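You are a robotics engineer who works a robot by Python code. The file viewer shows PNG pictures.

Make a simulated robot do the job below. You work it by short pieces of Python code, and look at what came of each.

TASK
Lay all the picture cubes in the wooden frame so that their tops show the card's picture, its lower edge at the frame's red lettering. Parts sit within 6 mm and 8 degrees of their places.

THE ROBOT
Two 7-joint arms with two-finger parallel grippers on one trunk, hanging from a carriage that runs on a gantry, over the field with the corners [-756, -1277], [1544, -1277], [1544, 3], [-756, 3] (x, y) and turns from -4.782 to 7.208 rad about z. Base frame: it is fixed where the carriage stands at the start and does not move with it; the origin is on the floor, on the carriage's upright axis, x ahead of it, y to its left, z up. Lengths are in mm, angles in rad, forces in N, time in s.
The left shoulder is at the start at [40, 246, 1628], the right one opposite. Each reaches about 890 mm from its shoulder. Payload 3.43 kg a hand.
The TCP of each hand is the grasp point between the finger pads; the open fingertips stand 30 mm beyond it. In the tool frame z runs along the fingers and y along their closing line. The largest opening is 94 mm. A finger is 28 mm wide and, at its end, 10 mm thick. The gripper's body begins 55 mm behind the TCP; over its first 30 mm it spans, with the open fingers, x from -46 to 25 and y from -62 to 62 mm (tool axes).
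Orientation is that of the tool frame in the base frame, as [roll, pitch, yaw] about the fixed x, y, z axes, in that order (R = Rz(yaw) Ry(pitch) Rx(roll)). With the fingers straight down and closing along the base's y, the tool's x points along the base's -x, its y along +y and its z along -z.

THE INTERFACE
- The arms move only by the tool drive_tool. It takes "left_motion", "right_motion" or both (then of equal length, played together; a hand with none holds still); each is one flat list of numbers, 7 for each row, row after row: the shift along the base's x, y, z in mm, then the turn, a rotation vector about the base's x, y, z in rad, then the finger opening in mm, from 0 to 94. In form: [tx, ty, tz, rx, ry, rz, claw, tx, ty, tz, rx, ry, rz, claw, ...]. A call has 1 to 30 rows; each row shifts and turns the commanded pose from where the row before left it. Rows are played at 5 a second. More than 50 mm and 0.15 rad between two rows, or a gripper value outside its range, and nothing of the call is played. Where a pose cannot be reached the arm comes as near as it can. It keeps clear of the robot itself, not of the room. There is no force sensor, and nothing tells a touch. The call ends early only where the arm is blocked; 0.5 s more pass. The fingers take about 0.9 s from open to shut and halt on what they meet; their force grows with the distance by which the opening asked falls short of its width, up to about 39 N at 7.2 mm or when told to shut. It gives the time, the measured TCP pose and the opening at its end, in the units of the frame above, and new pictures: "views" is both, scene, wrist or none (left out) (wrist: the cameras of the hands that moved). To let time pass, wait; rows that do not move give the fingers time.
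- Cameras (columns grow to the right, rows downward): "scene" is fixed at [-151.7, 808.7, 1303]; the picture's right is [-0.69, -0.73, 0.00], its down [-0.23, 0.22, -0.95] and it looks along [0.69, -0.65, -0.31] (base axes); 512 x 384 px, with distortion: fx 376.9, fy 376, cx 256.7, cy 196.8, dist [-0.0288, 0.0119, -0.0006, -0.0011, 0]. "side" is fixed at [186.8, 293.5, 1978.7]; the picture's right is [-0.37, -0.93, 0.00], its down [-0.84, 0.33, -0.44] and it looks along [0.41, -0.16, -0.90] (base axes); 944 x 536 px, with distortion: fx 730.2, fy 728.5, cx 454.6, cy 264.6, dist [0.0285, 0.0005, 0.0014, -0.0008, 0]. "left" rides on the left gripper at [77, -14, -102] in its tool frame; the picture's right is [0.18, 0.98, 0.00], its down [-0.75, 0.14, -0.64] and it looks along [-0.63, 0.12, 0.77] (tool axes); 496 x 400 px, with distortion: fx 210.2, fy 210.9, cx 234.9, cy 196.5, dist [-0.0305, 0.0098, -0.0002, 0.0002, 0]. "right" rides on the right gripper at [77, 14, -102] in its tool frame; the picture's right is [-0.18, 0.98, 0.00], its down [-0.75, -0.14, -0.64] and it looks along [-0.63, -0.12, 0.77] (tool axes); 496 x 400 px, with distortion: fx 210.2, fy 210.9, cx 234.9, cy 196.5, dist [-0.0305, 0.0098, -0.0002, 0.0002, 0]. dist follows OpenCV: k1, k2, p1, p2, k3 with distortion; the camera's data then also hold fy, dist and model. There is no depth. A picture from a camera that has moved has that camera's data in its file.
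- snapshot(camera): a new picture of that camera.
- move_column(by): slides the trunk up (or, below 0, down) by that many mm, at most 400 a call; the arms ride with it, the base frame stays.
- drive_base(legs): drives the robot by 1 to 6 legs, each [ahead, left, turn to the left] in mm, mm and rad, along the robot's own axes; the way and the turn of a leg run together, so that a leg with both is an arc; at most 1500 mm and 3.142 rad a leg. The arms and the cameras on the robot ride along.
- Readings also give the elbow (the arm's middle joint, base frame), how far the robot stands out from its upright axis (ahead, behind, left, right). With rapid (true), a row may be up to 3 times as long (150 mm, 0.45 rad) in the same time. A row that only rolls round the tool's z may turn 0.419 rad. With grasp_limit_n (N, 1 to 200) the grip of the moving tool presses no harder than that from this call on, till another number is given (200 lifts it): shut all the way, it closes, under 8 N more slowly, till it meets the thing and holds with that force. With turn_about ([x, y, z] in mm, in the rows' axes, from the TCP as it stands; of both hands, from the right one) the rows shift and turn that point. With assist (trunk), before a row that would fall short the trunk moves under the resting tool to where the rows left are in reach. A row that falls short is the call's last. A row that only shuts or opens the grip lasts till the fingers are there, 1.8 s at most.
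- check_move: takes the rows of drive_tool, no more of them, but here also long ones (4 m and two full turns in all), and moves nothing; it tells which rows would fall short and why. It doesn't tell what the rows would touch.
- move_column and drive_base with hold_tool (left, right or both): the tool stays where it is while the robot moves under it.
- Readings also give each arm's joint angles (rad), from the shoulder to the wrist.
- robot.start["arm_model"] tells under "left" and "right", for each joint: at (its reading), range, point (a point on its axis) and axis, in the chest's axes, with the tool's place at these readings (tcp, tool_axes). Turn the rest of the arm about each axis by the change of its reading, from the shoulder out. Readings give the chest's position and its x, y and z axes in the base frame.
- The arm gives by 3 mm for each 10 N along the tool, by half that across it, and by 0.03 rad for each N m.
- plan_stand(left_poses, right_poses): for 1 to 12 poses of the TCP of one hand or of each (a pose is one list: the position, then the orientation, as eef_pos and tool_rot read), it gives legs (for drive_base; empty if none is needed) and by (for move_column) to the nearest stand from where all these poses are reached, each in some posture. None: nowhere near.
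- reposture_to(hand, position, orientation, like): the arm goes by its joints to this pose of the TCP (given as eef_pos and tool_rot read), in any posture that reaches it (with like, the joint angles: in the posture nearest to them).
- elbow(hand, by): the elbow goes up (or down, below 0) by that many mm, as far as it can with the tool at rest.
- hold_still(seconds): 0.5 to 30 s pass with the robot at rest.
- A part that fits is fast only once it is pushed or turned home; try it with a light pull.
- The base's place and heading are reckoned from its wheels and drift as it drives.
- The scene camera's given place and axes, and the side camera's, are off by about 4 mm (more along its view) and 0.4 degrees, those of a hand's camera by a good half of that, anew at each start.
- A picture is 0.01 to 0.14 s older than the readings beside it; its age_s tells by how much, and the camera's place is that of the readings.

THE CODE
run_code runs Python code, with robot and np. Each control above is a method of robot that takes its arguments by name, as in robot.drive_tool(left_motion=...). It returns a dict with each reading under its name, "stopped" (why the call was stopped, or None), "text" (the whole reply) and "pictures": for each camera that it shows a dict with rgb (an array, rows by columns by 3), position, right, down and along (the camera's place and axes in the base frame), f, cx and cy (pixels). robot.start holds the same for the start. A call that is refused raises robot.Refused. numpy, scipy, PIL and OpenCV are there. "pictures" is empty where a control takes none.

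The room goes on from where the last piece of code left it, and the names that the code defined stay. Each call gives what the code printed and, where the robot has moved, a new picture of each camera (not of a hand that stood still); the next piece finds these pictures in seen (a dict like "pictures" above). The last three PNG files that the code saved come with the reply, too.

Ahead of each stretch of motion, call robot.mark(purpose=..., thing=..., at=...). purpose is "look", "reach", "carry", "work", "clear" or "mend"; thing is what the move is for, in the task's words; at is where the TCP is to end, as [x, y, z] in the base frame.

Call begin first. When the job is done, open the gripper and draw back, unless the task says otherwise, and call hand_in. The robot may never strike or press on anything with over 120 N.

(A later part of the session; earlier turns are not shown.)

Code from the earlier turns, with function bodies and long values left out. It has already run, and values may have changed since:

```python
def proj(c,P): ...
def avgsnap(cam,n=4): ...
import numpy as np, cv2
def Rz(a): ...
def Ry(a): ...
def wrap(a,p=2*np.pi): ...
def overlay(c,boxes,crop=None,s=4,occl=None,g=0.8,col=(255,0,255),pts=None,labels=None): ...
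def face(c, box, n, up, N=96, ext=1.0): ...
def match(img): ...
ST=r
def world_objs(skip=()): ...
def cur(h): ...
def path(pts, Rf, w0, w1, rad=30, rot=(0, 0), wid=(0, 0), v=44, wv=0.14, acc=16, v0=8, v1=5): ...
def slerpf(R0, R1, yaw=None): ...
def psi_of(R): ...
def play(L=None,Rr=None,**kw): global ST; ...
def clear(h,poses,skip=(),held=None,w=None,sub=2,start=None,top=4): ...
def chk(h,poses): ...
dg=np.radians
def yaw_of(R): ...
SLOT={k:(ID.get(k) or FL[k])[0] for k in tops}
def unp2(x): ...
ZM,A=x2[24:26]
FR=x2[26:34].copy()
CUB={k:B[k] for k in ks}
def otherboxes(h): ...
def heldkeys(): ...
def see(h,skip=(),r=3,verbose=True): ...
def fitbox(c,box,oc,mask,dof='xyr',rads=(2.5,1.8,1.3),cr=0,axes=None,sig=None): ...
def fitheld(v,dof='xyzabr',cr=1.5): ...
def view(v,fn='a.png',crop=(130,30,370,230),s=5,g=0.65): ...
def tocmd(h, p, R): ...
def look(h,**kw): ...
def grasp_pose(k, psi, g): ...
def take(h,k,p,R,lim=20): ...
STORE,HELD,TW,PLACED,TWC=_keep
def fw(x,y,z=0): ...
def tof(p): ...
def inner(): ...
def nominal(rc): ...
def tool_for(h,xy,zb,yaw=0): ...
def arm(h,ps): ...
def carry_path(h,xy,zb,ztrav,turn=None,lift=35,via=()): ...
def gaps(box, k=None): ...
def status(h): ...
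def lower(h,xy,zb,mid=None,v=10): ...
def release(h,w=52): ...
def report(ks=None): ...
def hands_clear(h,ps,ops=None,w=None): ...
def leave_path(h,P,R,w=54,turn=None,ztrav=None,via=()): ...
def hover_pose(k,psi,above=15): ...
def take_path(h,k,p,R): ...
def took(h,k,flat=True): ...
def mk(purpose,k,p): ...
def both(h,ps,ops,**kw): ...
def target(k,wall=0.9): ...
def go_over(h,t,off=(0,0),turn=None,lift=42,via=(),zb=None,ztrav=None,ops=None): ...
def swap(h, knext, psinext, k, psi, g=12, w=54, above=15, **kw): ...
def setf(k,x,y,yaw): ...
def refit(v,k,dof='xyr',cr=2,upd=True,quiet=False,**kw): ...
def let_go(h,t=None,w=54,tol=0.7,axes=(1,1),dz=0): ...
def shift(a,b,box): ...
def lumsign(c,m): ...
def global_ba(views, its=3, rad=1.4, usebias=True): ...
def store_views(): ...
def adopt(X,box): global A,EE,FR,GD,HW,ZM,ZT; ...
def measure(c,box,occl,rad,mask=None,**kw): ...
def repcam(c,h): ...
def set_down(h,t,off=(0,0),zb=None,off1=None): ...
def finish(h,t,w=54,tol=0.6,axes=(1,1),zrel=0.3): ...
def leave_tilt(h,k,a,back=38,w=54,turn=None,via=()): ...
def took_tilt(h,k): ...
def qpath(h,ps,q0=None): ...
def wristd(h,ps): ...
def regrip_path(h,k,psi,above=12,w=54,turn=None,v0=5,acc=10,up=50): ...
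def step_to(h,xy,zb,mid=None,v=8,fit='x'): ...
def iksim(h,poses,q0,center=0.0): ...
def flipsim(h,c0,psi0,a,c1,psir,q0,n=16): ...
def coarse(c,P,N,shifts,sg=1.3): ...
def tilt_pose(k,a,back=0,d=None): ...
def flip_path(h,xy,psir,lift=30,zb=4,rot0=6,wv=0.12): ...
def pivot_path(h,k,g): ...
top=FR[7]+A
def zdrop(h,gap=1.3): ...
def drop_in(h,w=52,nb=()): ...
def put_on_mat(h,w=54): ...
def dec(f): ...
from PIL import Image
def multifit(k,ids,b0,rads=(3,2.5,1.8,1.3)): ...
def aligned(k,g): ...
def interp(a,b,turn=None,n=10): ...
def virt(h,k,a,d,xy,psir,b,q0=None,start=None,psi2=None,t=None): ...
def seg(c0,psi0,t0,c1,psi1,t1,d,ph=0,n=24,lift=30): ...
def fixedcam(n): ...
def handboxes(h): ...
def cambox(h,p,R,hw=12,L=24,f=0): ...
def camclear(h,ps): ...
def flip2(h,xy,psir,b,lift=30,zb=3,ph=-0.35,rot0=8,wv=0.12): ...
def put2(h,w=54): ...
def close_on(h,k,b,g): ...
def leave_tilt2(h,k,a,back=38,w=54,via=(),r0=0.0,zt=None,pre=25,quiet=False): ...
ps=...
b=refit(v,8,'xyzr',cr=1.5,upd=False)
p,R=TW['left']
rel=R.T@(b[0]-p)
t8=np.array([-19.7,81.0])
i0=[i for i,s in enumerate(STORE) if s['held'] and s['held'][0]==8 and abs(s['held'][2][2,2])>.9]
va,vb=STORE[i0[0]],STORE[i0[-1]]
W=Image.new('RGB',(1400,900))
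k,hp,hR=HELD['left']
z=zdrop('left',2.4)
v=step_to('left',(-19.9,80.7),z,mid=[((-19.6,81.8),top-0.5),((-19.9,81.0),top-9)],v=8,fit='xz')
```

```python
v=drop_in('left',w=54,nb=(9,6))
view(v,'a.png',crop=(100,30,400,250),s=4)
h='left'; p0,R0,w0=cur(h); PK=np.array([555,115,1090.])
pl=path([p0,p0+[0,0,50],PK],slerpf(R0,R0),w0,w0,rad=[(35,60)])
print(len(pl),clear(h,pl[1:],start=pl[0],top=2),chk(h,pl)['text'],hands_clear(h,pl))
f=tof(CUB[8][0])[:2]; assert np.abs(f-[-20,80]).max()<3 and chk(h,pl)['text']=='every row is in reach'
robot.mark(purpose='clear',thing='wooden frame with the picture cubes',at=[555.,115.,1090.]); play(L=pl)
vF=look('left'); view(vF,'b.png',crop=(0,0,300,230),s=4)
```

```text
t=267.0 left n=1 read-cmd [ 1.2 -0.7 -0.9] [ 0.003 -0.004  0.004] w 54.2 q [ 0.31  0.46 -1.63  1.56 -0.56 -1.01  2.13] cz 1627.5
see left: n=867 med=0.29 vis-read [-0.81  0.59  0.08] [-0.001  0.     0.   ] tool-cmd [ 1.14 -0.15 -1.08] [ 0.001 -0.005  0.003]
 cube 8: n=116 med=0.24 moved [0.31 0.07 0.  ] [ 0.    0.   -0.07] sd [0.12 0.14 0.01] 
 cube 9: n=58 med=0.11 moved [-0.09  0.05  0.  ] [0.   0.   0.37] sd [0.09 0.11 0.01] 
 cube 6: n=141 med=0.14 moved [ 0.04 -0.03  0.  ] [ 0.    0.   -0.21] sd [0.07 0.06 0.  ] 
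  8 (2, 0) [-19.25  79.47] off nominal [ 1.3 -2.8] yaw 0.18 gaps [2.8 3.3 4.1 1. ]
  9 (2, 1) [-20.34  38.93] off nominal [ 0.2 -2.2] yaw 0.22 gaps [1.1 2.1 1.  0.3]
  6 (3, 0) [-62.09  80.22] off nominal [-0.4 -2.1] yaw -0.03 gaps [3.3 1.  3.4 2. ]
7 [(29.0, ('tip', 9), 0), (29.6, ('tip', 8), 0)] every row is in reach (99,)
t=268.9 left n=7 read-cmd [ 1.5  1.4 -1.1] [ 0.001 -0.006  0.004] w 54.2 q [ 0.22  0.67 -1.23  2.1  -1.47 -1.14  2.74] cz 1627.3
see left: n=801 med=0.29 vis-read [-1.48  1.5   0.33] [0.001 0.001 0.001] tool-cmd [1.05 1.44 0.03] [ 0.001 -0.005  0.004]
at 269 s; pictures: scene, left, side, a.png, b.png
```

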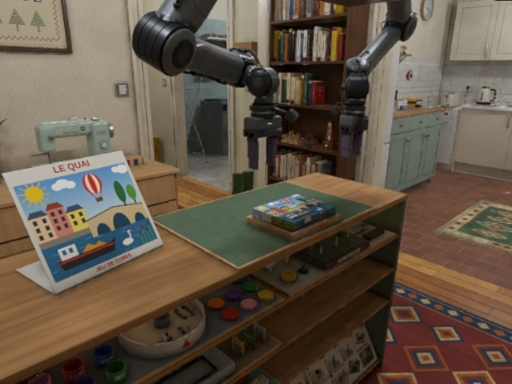

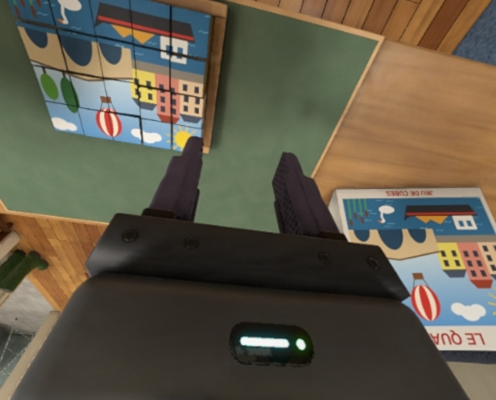

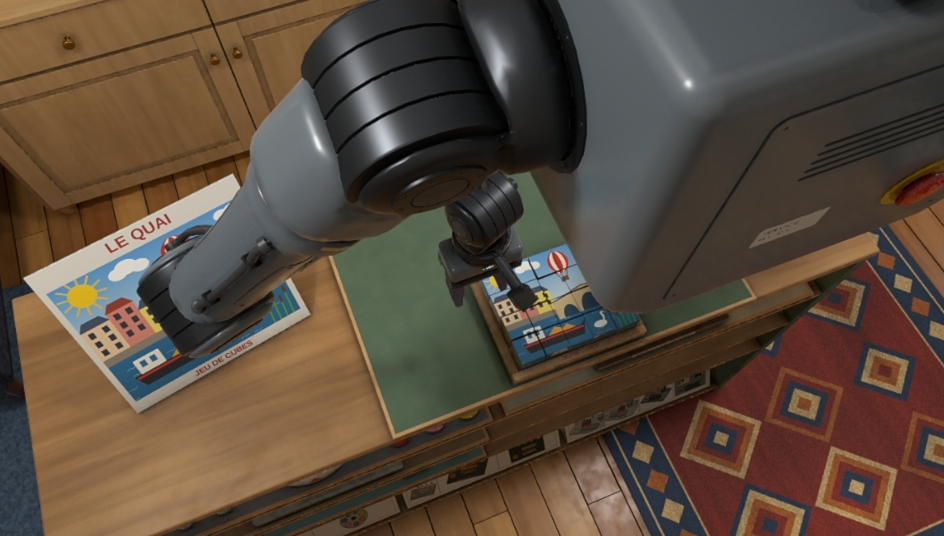

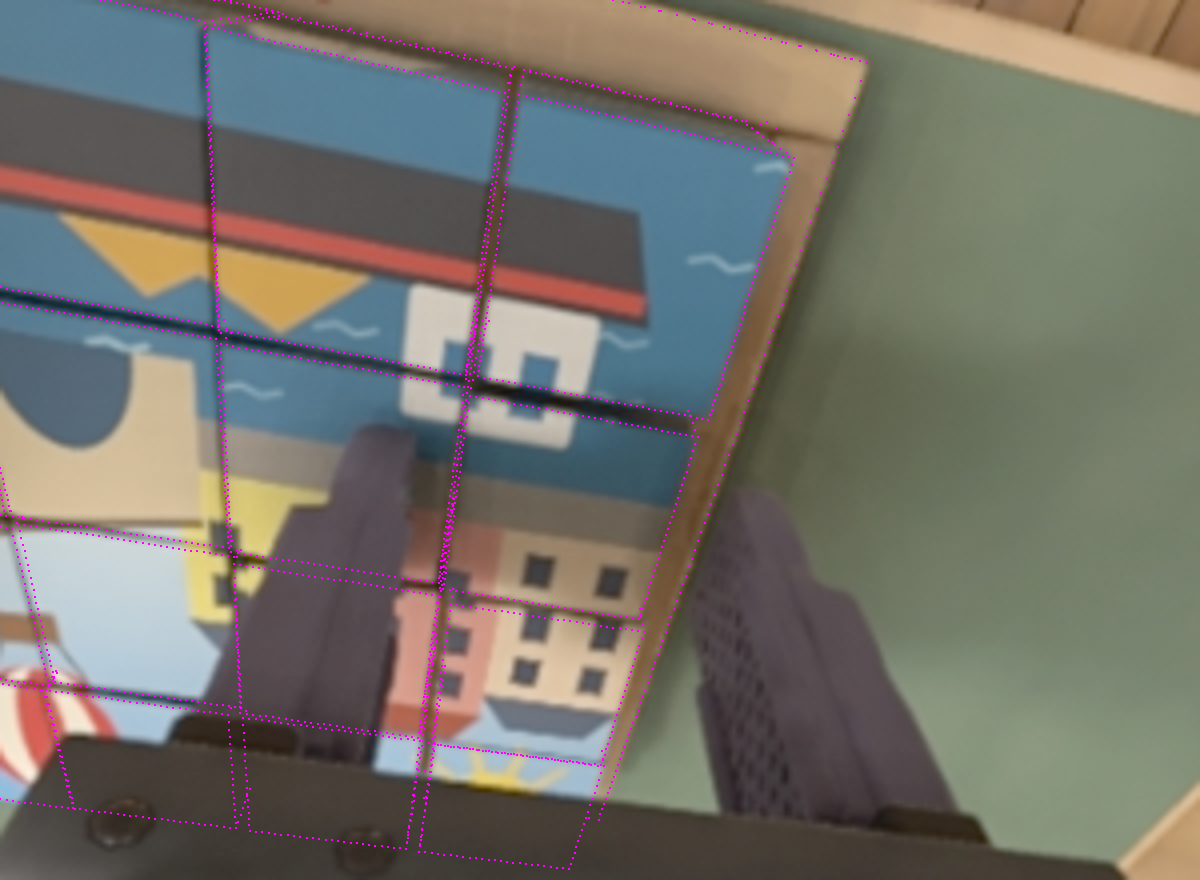

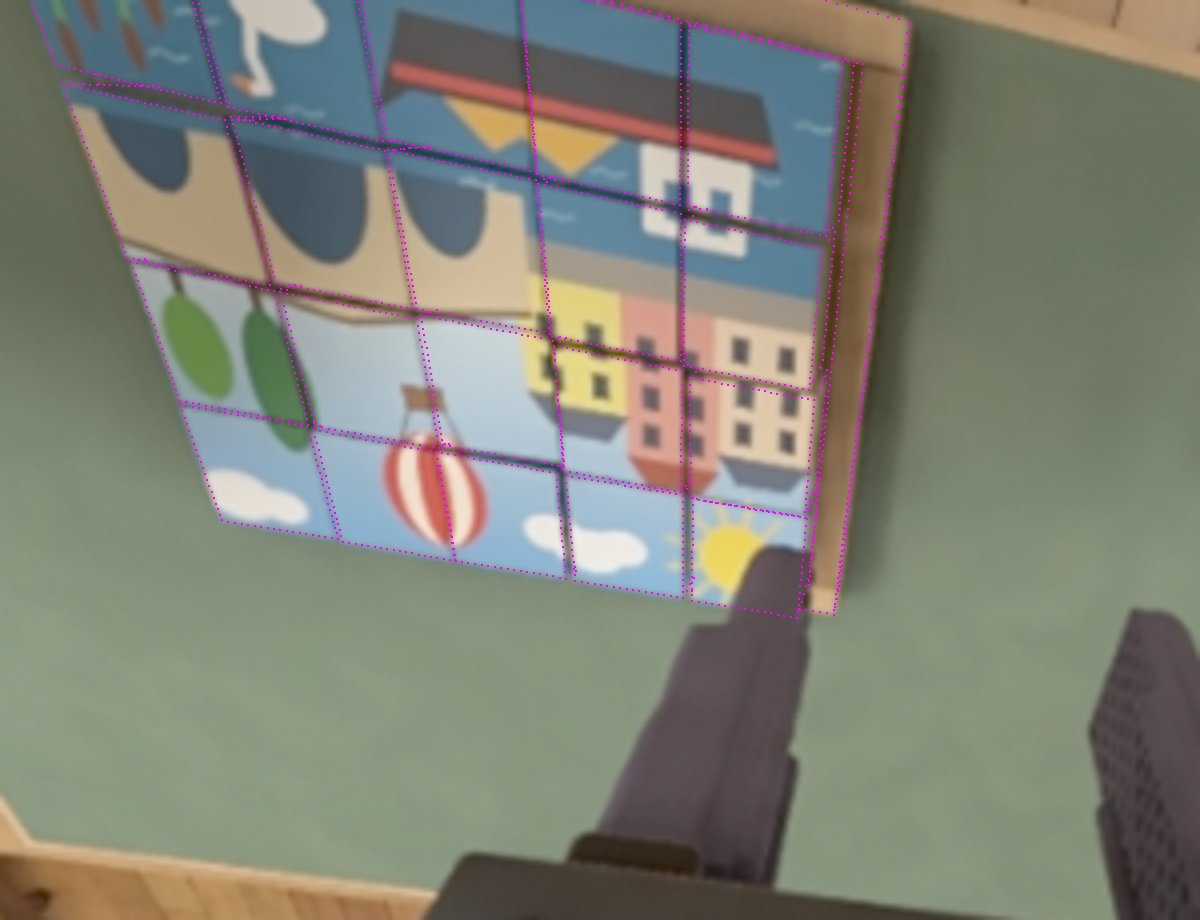

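```python
vL=look('left',verbose=False); vR=look('right'); cd=fixedcam('side')
import io,contextlib
rows=[]
for k in sorted(SLOT,key=lambda k:SLOT[k]):
    es=[]
    for v in (vL,vR):
        O,oc=world_objs([k])
        try:
            b,ne,md,sd=fitbox(v['c'],CUB[k],oc+v['ex'],v['mask'],'xyr',rads=(1.5,1.2))
            if ne>40 and sd[:2].max()<0.6: es.append(np.r_[tof(b[0])[:2],np.degrees(wrap(yaw_of(b[1])-FR[2]))])
        except ValueError: pass
    e0=np.r_[tof(CUB[k][0])[:2],np.degrees(wrap(yaw_of(CUB[k][1])-FR[2]))]; e=np.mean(es,0) if es else e0
    ms=[]
    for c in (vL['c'],vR['c'],cd):
        try:
            m=match(face(c,CUB[k],(0,0,1),(1,0,0)))[0]; ms.append((round(float(m[0]),2),m[1],m[2]))
        except Exception: pass
    m=max(ms); r_,c_=SLOT[k]
    off=[np.linalg.norm(e[:2]-np.array([(1.5-r_)*p_,(2-c_)*p_])) for p_ in (A,40.4,41.4)]
    print(SLOT[k],k,len(es),e.round(1),'vs model',(e-e0).round(1),'off',np.round(off,1),m,'OK' if m[1]==SLOT[k] and m[2]==0 else 'CHECK')
def rect(c,s=4):
    xs=np.arange(100,-105,-1/s); ys=np.arange(122,-122,-1/s); X,Y=np.meshgrid(xs,ys,indexing='ij')
    P=(Rz(FR[2])@np.stack([X.ravel(),Y.ravel(),0*X.ravel()])).T+[FR[0],FR[1],top]; uv=proj(c,P).reshape(*X.shape,2).astype(np.float32)
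    return Image.fromarray(np.clip(cv2.remap(np.asarray(c['rgb'],np.float32),uv[...,0],uv[...,1],cv2.INTER_CUBIC),0,255).astype(np.uint8))
rect(vL['c']).save('a.png'); rect(vR['c']).save('b.png')
Image.fromarray(np.clip(avgsnap('scene',4)['rgb'],0,255).astype(np.uint8)).crop((0,130,420,310)).resize((1470,630),Image.LANCZOS).save('c.png')
print(ST['left_width'],ST['right_width'])
```

```text
see right: n=788 med=0.27 vis-read [-1.36 -0.65  0.16] [-0.001  0.001  0.001] tool-cmd [-2.4  -1.79 -1.32] [ 0.003 -0.002  0.006]
code10:14: RuntimeWarning: invalid value encountered in scalar divide
  a=a-a.mean((0,1)); b=b-b.mean((0,1)); return (a*b).sum()/np.sqrt((a*a).sum()*(b*b).sum())
(0, 0) 11 0 [62.8 82.6  0.2] vs model [0. 0. 0.] off [5.2 2.8 0.7] (0.61, (2, 2), 2) CHECK
(0, 1) 13 1 [62.8 39.8  0.4] vs model [0.2 0.  0. ] off [3.6 2.2 1.7] (0.99, (0, 1), 0) OK
(0, 2) 1 2 [62.5 -3.2  0.3] vs model [ 0.1 -0.2  0.3] off [4.6 3.7 3.2] (0.99, (0, 2), 0) OK
(0, 3) 20 2 [ 62.7 -42.    0.2] vs model [0.3 0.  0.4] off [4.4 2.6 0.8] (0.99, (0, 3), 0) OK
(0, 4) 10 2 [ 62.2 -83.    0.4] vs model [0.4 0.  0.2] off [5.1 2.7 0.2] (0.98, (0, 4), 0) OK
(1, 0) 4 1 [23.  81.5  1.3] vs model [-0.3 -0.1  0.6] off [4.2 2.9 2.6] (0.89, (1, 0), 0) OK
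(1, 1) 3 1 [22.  39.1 -0. ] vs model [ 0.1 -0.1  0.2] off [2.3 2.2 2.6] (0.99, (1, 1), 0) OK
(1, 2) 18 2 [20.  -0.2  1.2] vs model [-0.3 -0.1  1.2] off [0.3 0.3 0.7] (0.94, (1, 2), 0) OK
(1, 3) 12 2 [ 21.5 -40.7   1.6] vs model [-0.   0.3  1.7] off [2.2 1.3 1.1] (0.89, (1, 3), 0) OK
(1, 4) 2 2 [ 21.7 -82.4  -0.9] vs model [ 0.4 -0.  -0.2] off [4.1 2.2 1.1] (0.98, (1, 4), 0) OK
(2, 0) 8 1 [-19.2  79.4   0. ] vs model [ 0.  -0.1 -0.1] off [0.7 1.7 3.7] (0.99, (2, 0), 0) OK
(2, 1) 9 2 [-20.3  38.9   0.2] vs model [0. 0. 0.] off [0.8 1.5 2.5] (0.99, (2, 1), 0) OK
(2, 2) 14 2 [-20.7  -0.   -0.8] vs model [ 0.1  1.1 -1.3] off [1.  0.5 0. ] (0.99, (2, 2), 0) OK
(2, 3) 16 2 [-20.5 -41.7   0.2] vs model [-0.1 -0.2  0.1] off [2.4 1.3 0.3] (0.98, (2, 3), 0) OK
(2, 4) 15 2 [-19.6 -83.   -0.1] vs model [-0.3 -0.1 -0.2] off [4.1 2.3 1.1] (0.99, (2, 4), 0) OK
(3, 0) 6 2 [-62.1  80.7   0.4] vs model [-0.1  0.5  0.4] off [3.5 1.5 2.1] (1.0, (3, 0), 0) OK
(3, 1) 5 2 [-62.1  38.3  -0.2] vs model [-0.2 -0.4 -0.2] off [3.2 2.6 3.1] (0.99, (3, 1), 0) OK
(3, 2) 19 2 [-62.6  -0.2  -0.5] vs model [-0.1  0.6 -0.4] off [3.4 2.  0.5] (0.99, (3, 2), 0) OK
(3, 3) 17 2 [-62.2 -41.4  -0.3] vs model [-0.2  0.3 -0.2] off [3.6 1.8 0.1] (0.99, (3, 3), 0) OK
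(3, 4) 7 1 [-62.5 -82.7   0. ] vs model [-0.  -0.2  0.1] off [5.1 2.7 0.4] (0.85, (3, 4), 0) OK
54.2 52.0
at 269 s; pictures: a.png, b.png, c.png
```

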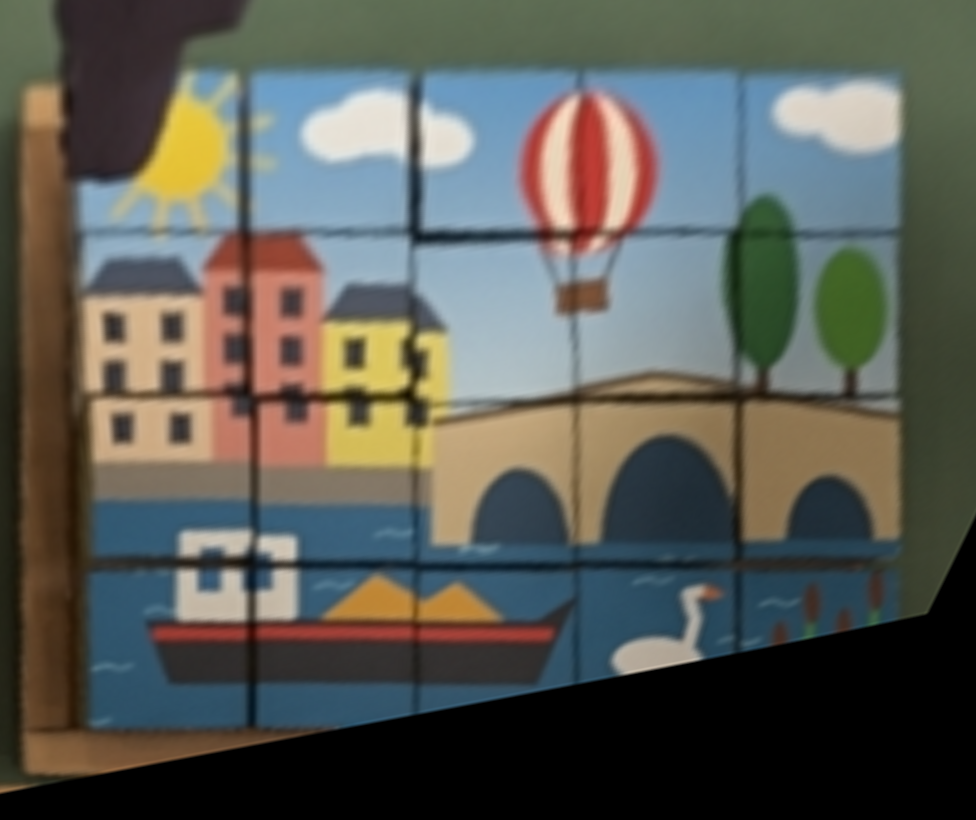

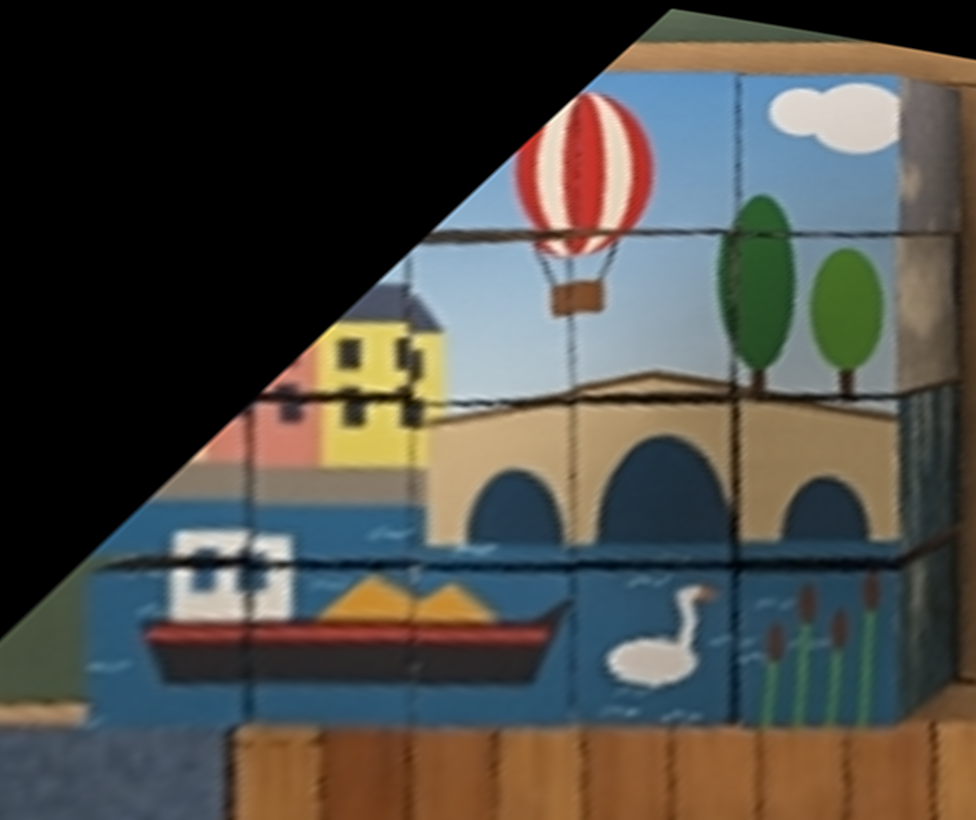

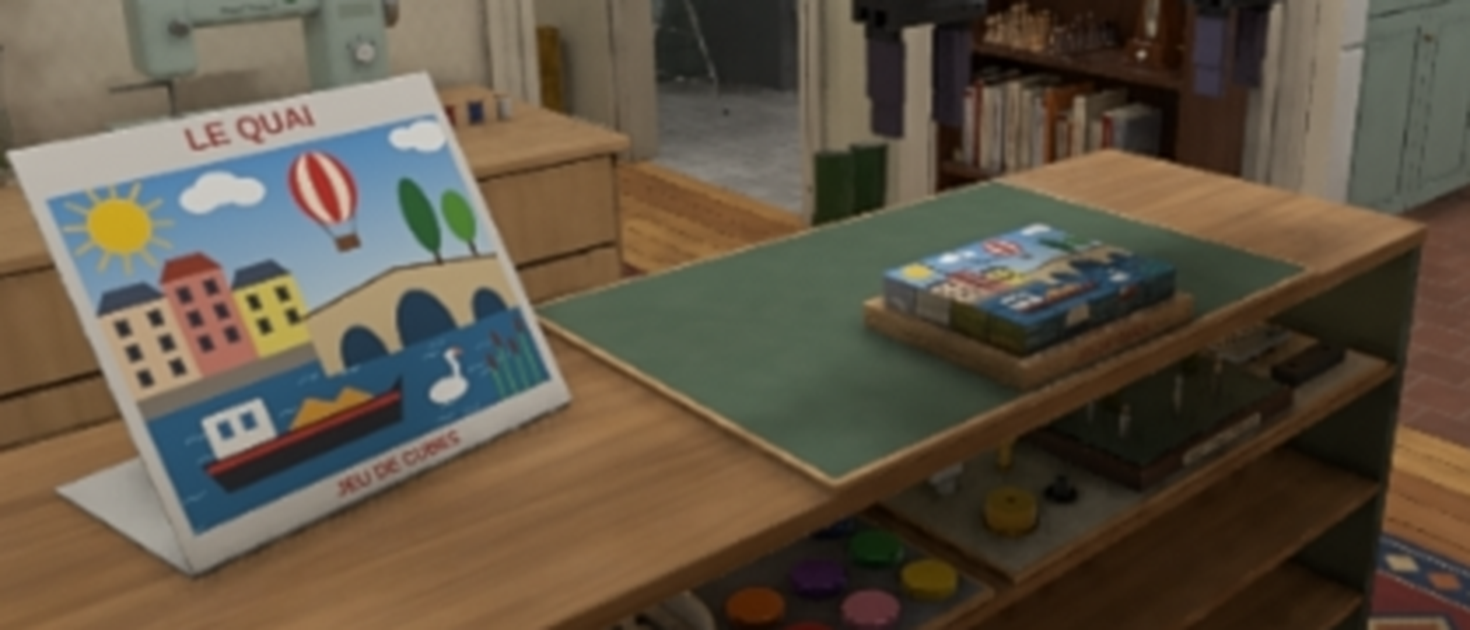

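```python
import warnings; warnings.simplefilter('ignore')
cs=fixedcam('scene'); print('scene now',match(face(cs,CUB[11],(0,0,1),(1,0,0)))[:2])
for i,s in list(enumerate(STORE))[-45:]:
    if 11 in s['cub']:
        try:
            m=match(face(s['c'],CUB[11],(0,0,1),(1,0,0)))[0]
            if m[0]>0.8: print(i,s['h'],s['t'],m)
        except Exception: pass
```

```text
scene now [(np.float32(0.75116116), (0, 0), 0), (np.float32(0.5037355), (0, 0), 3)]
108 right 191.2 (np.float32(0.9399297), (0, 0), 0)
109 right 191.2 (np.float32(0.93941385), (0, 0), 0)
at 269 s; pictures: none, as the robot has not moved
```

Request:
hand_in()

```text
Handed in.
```

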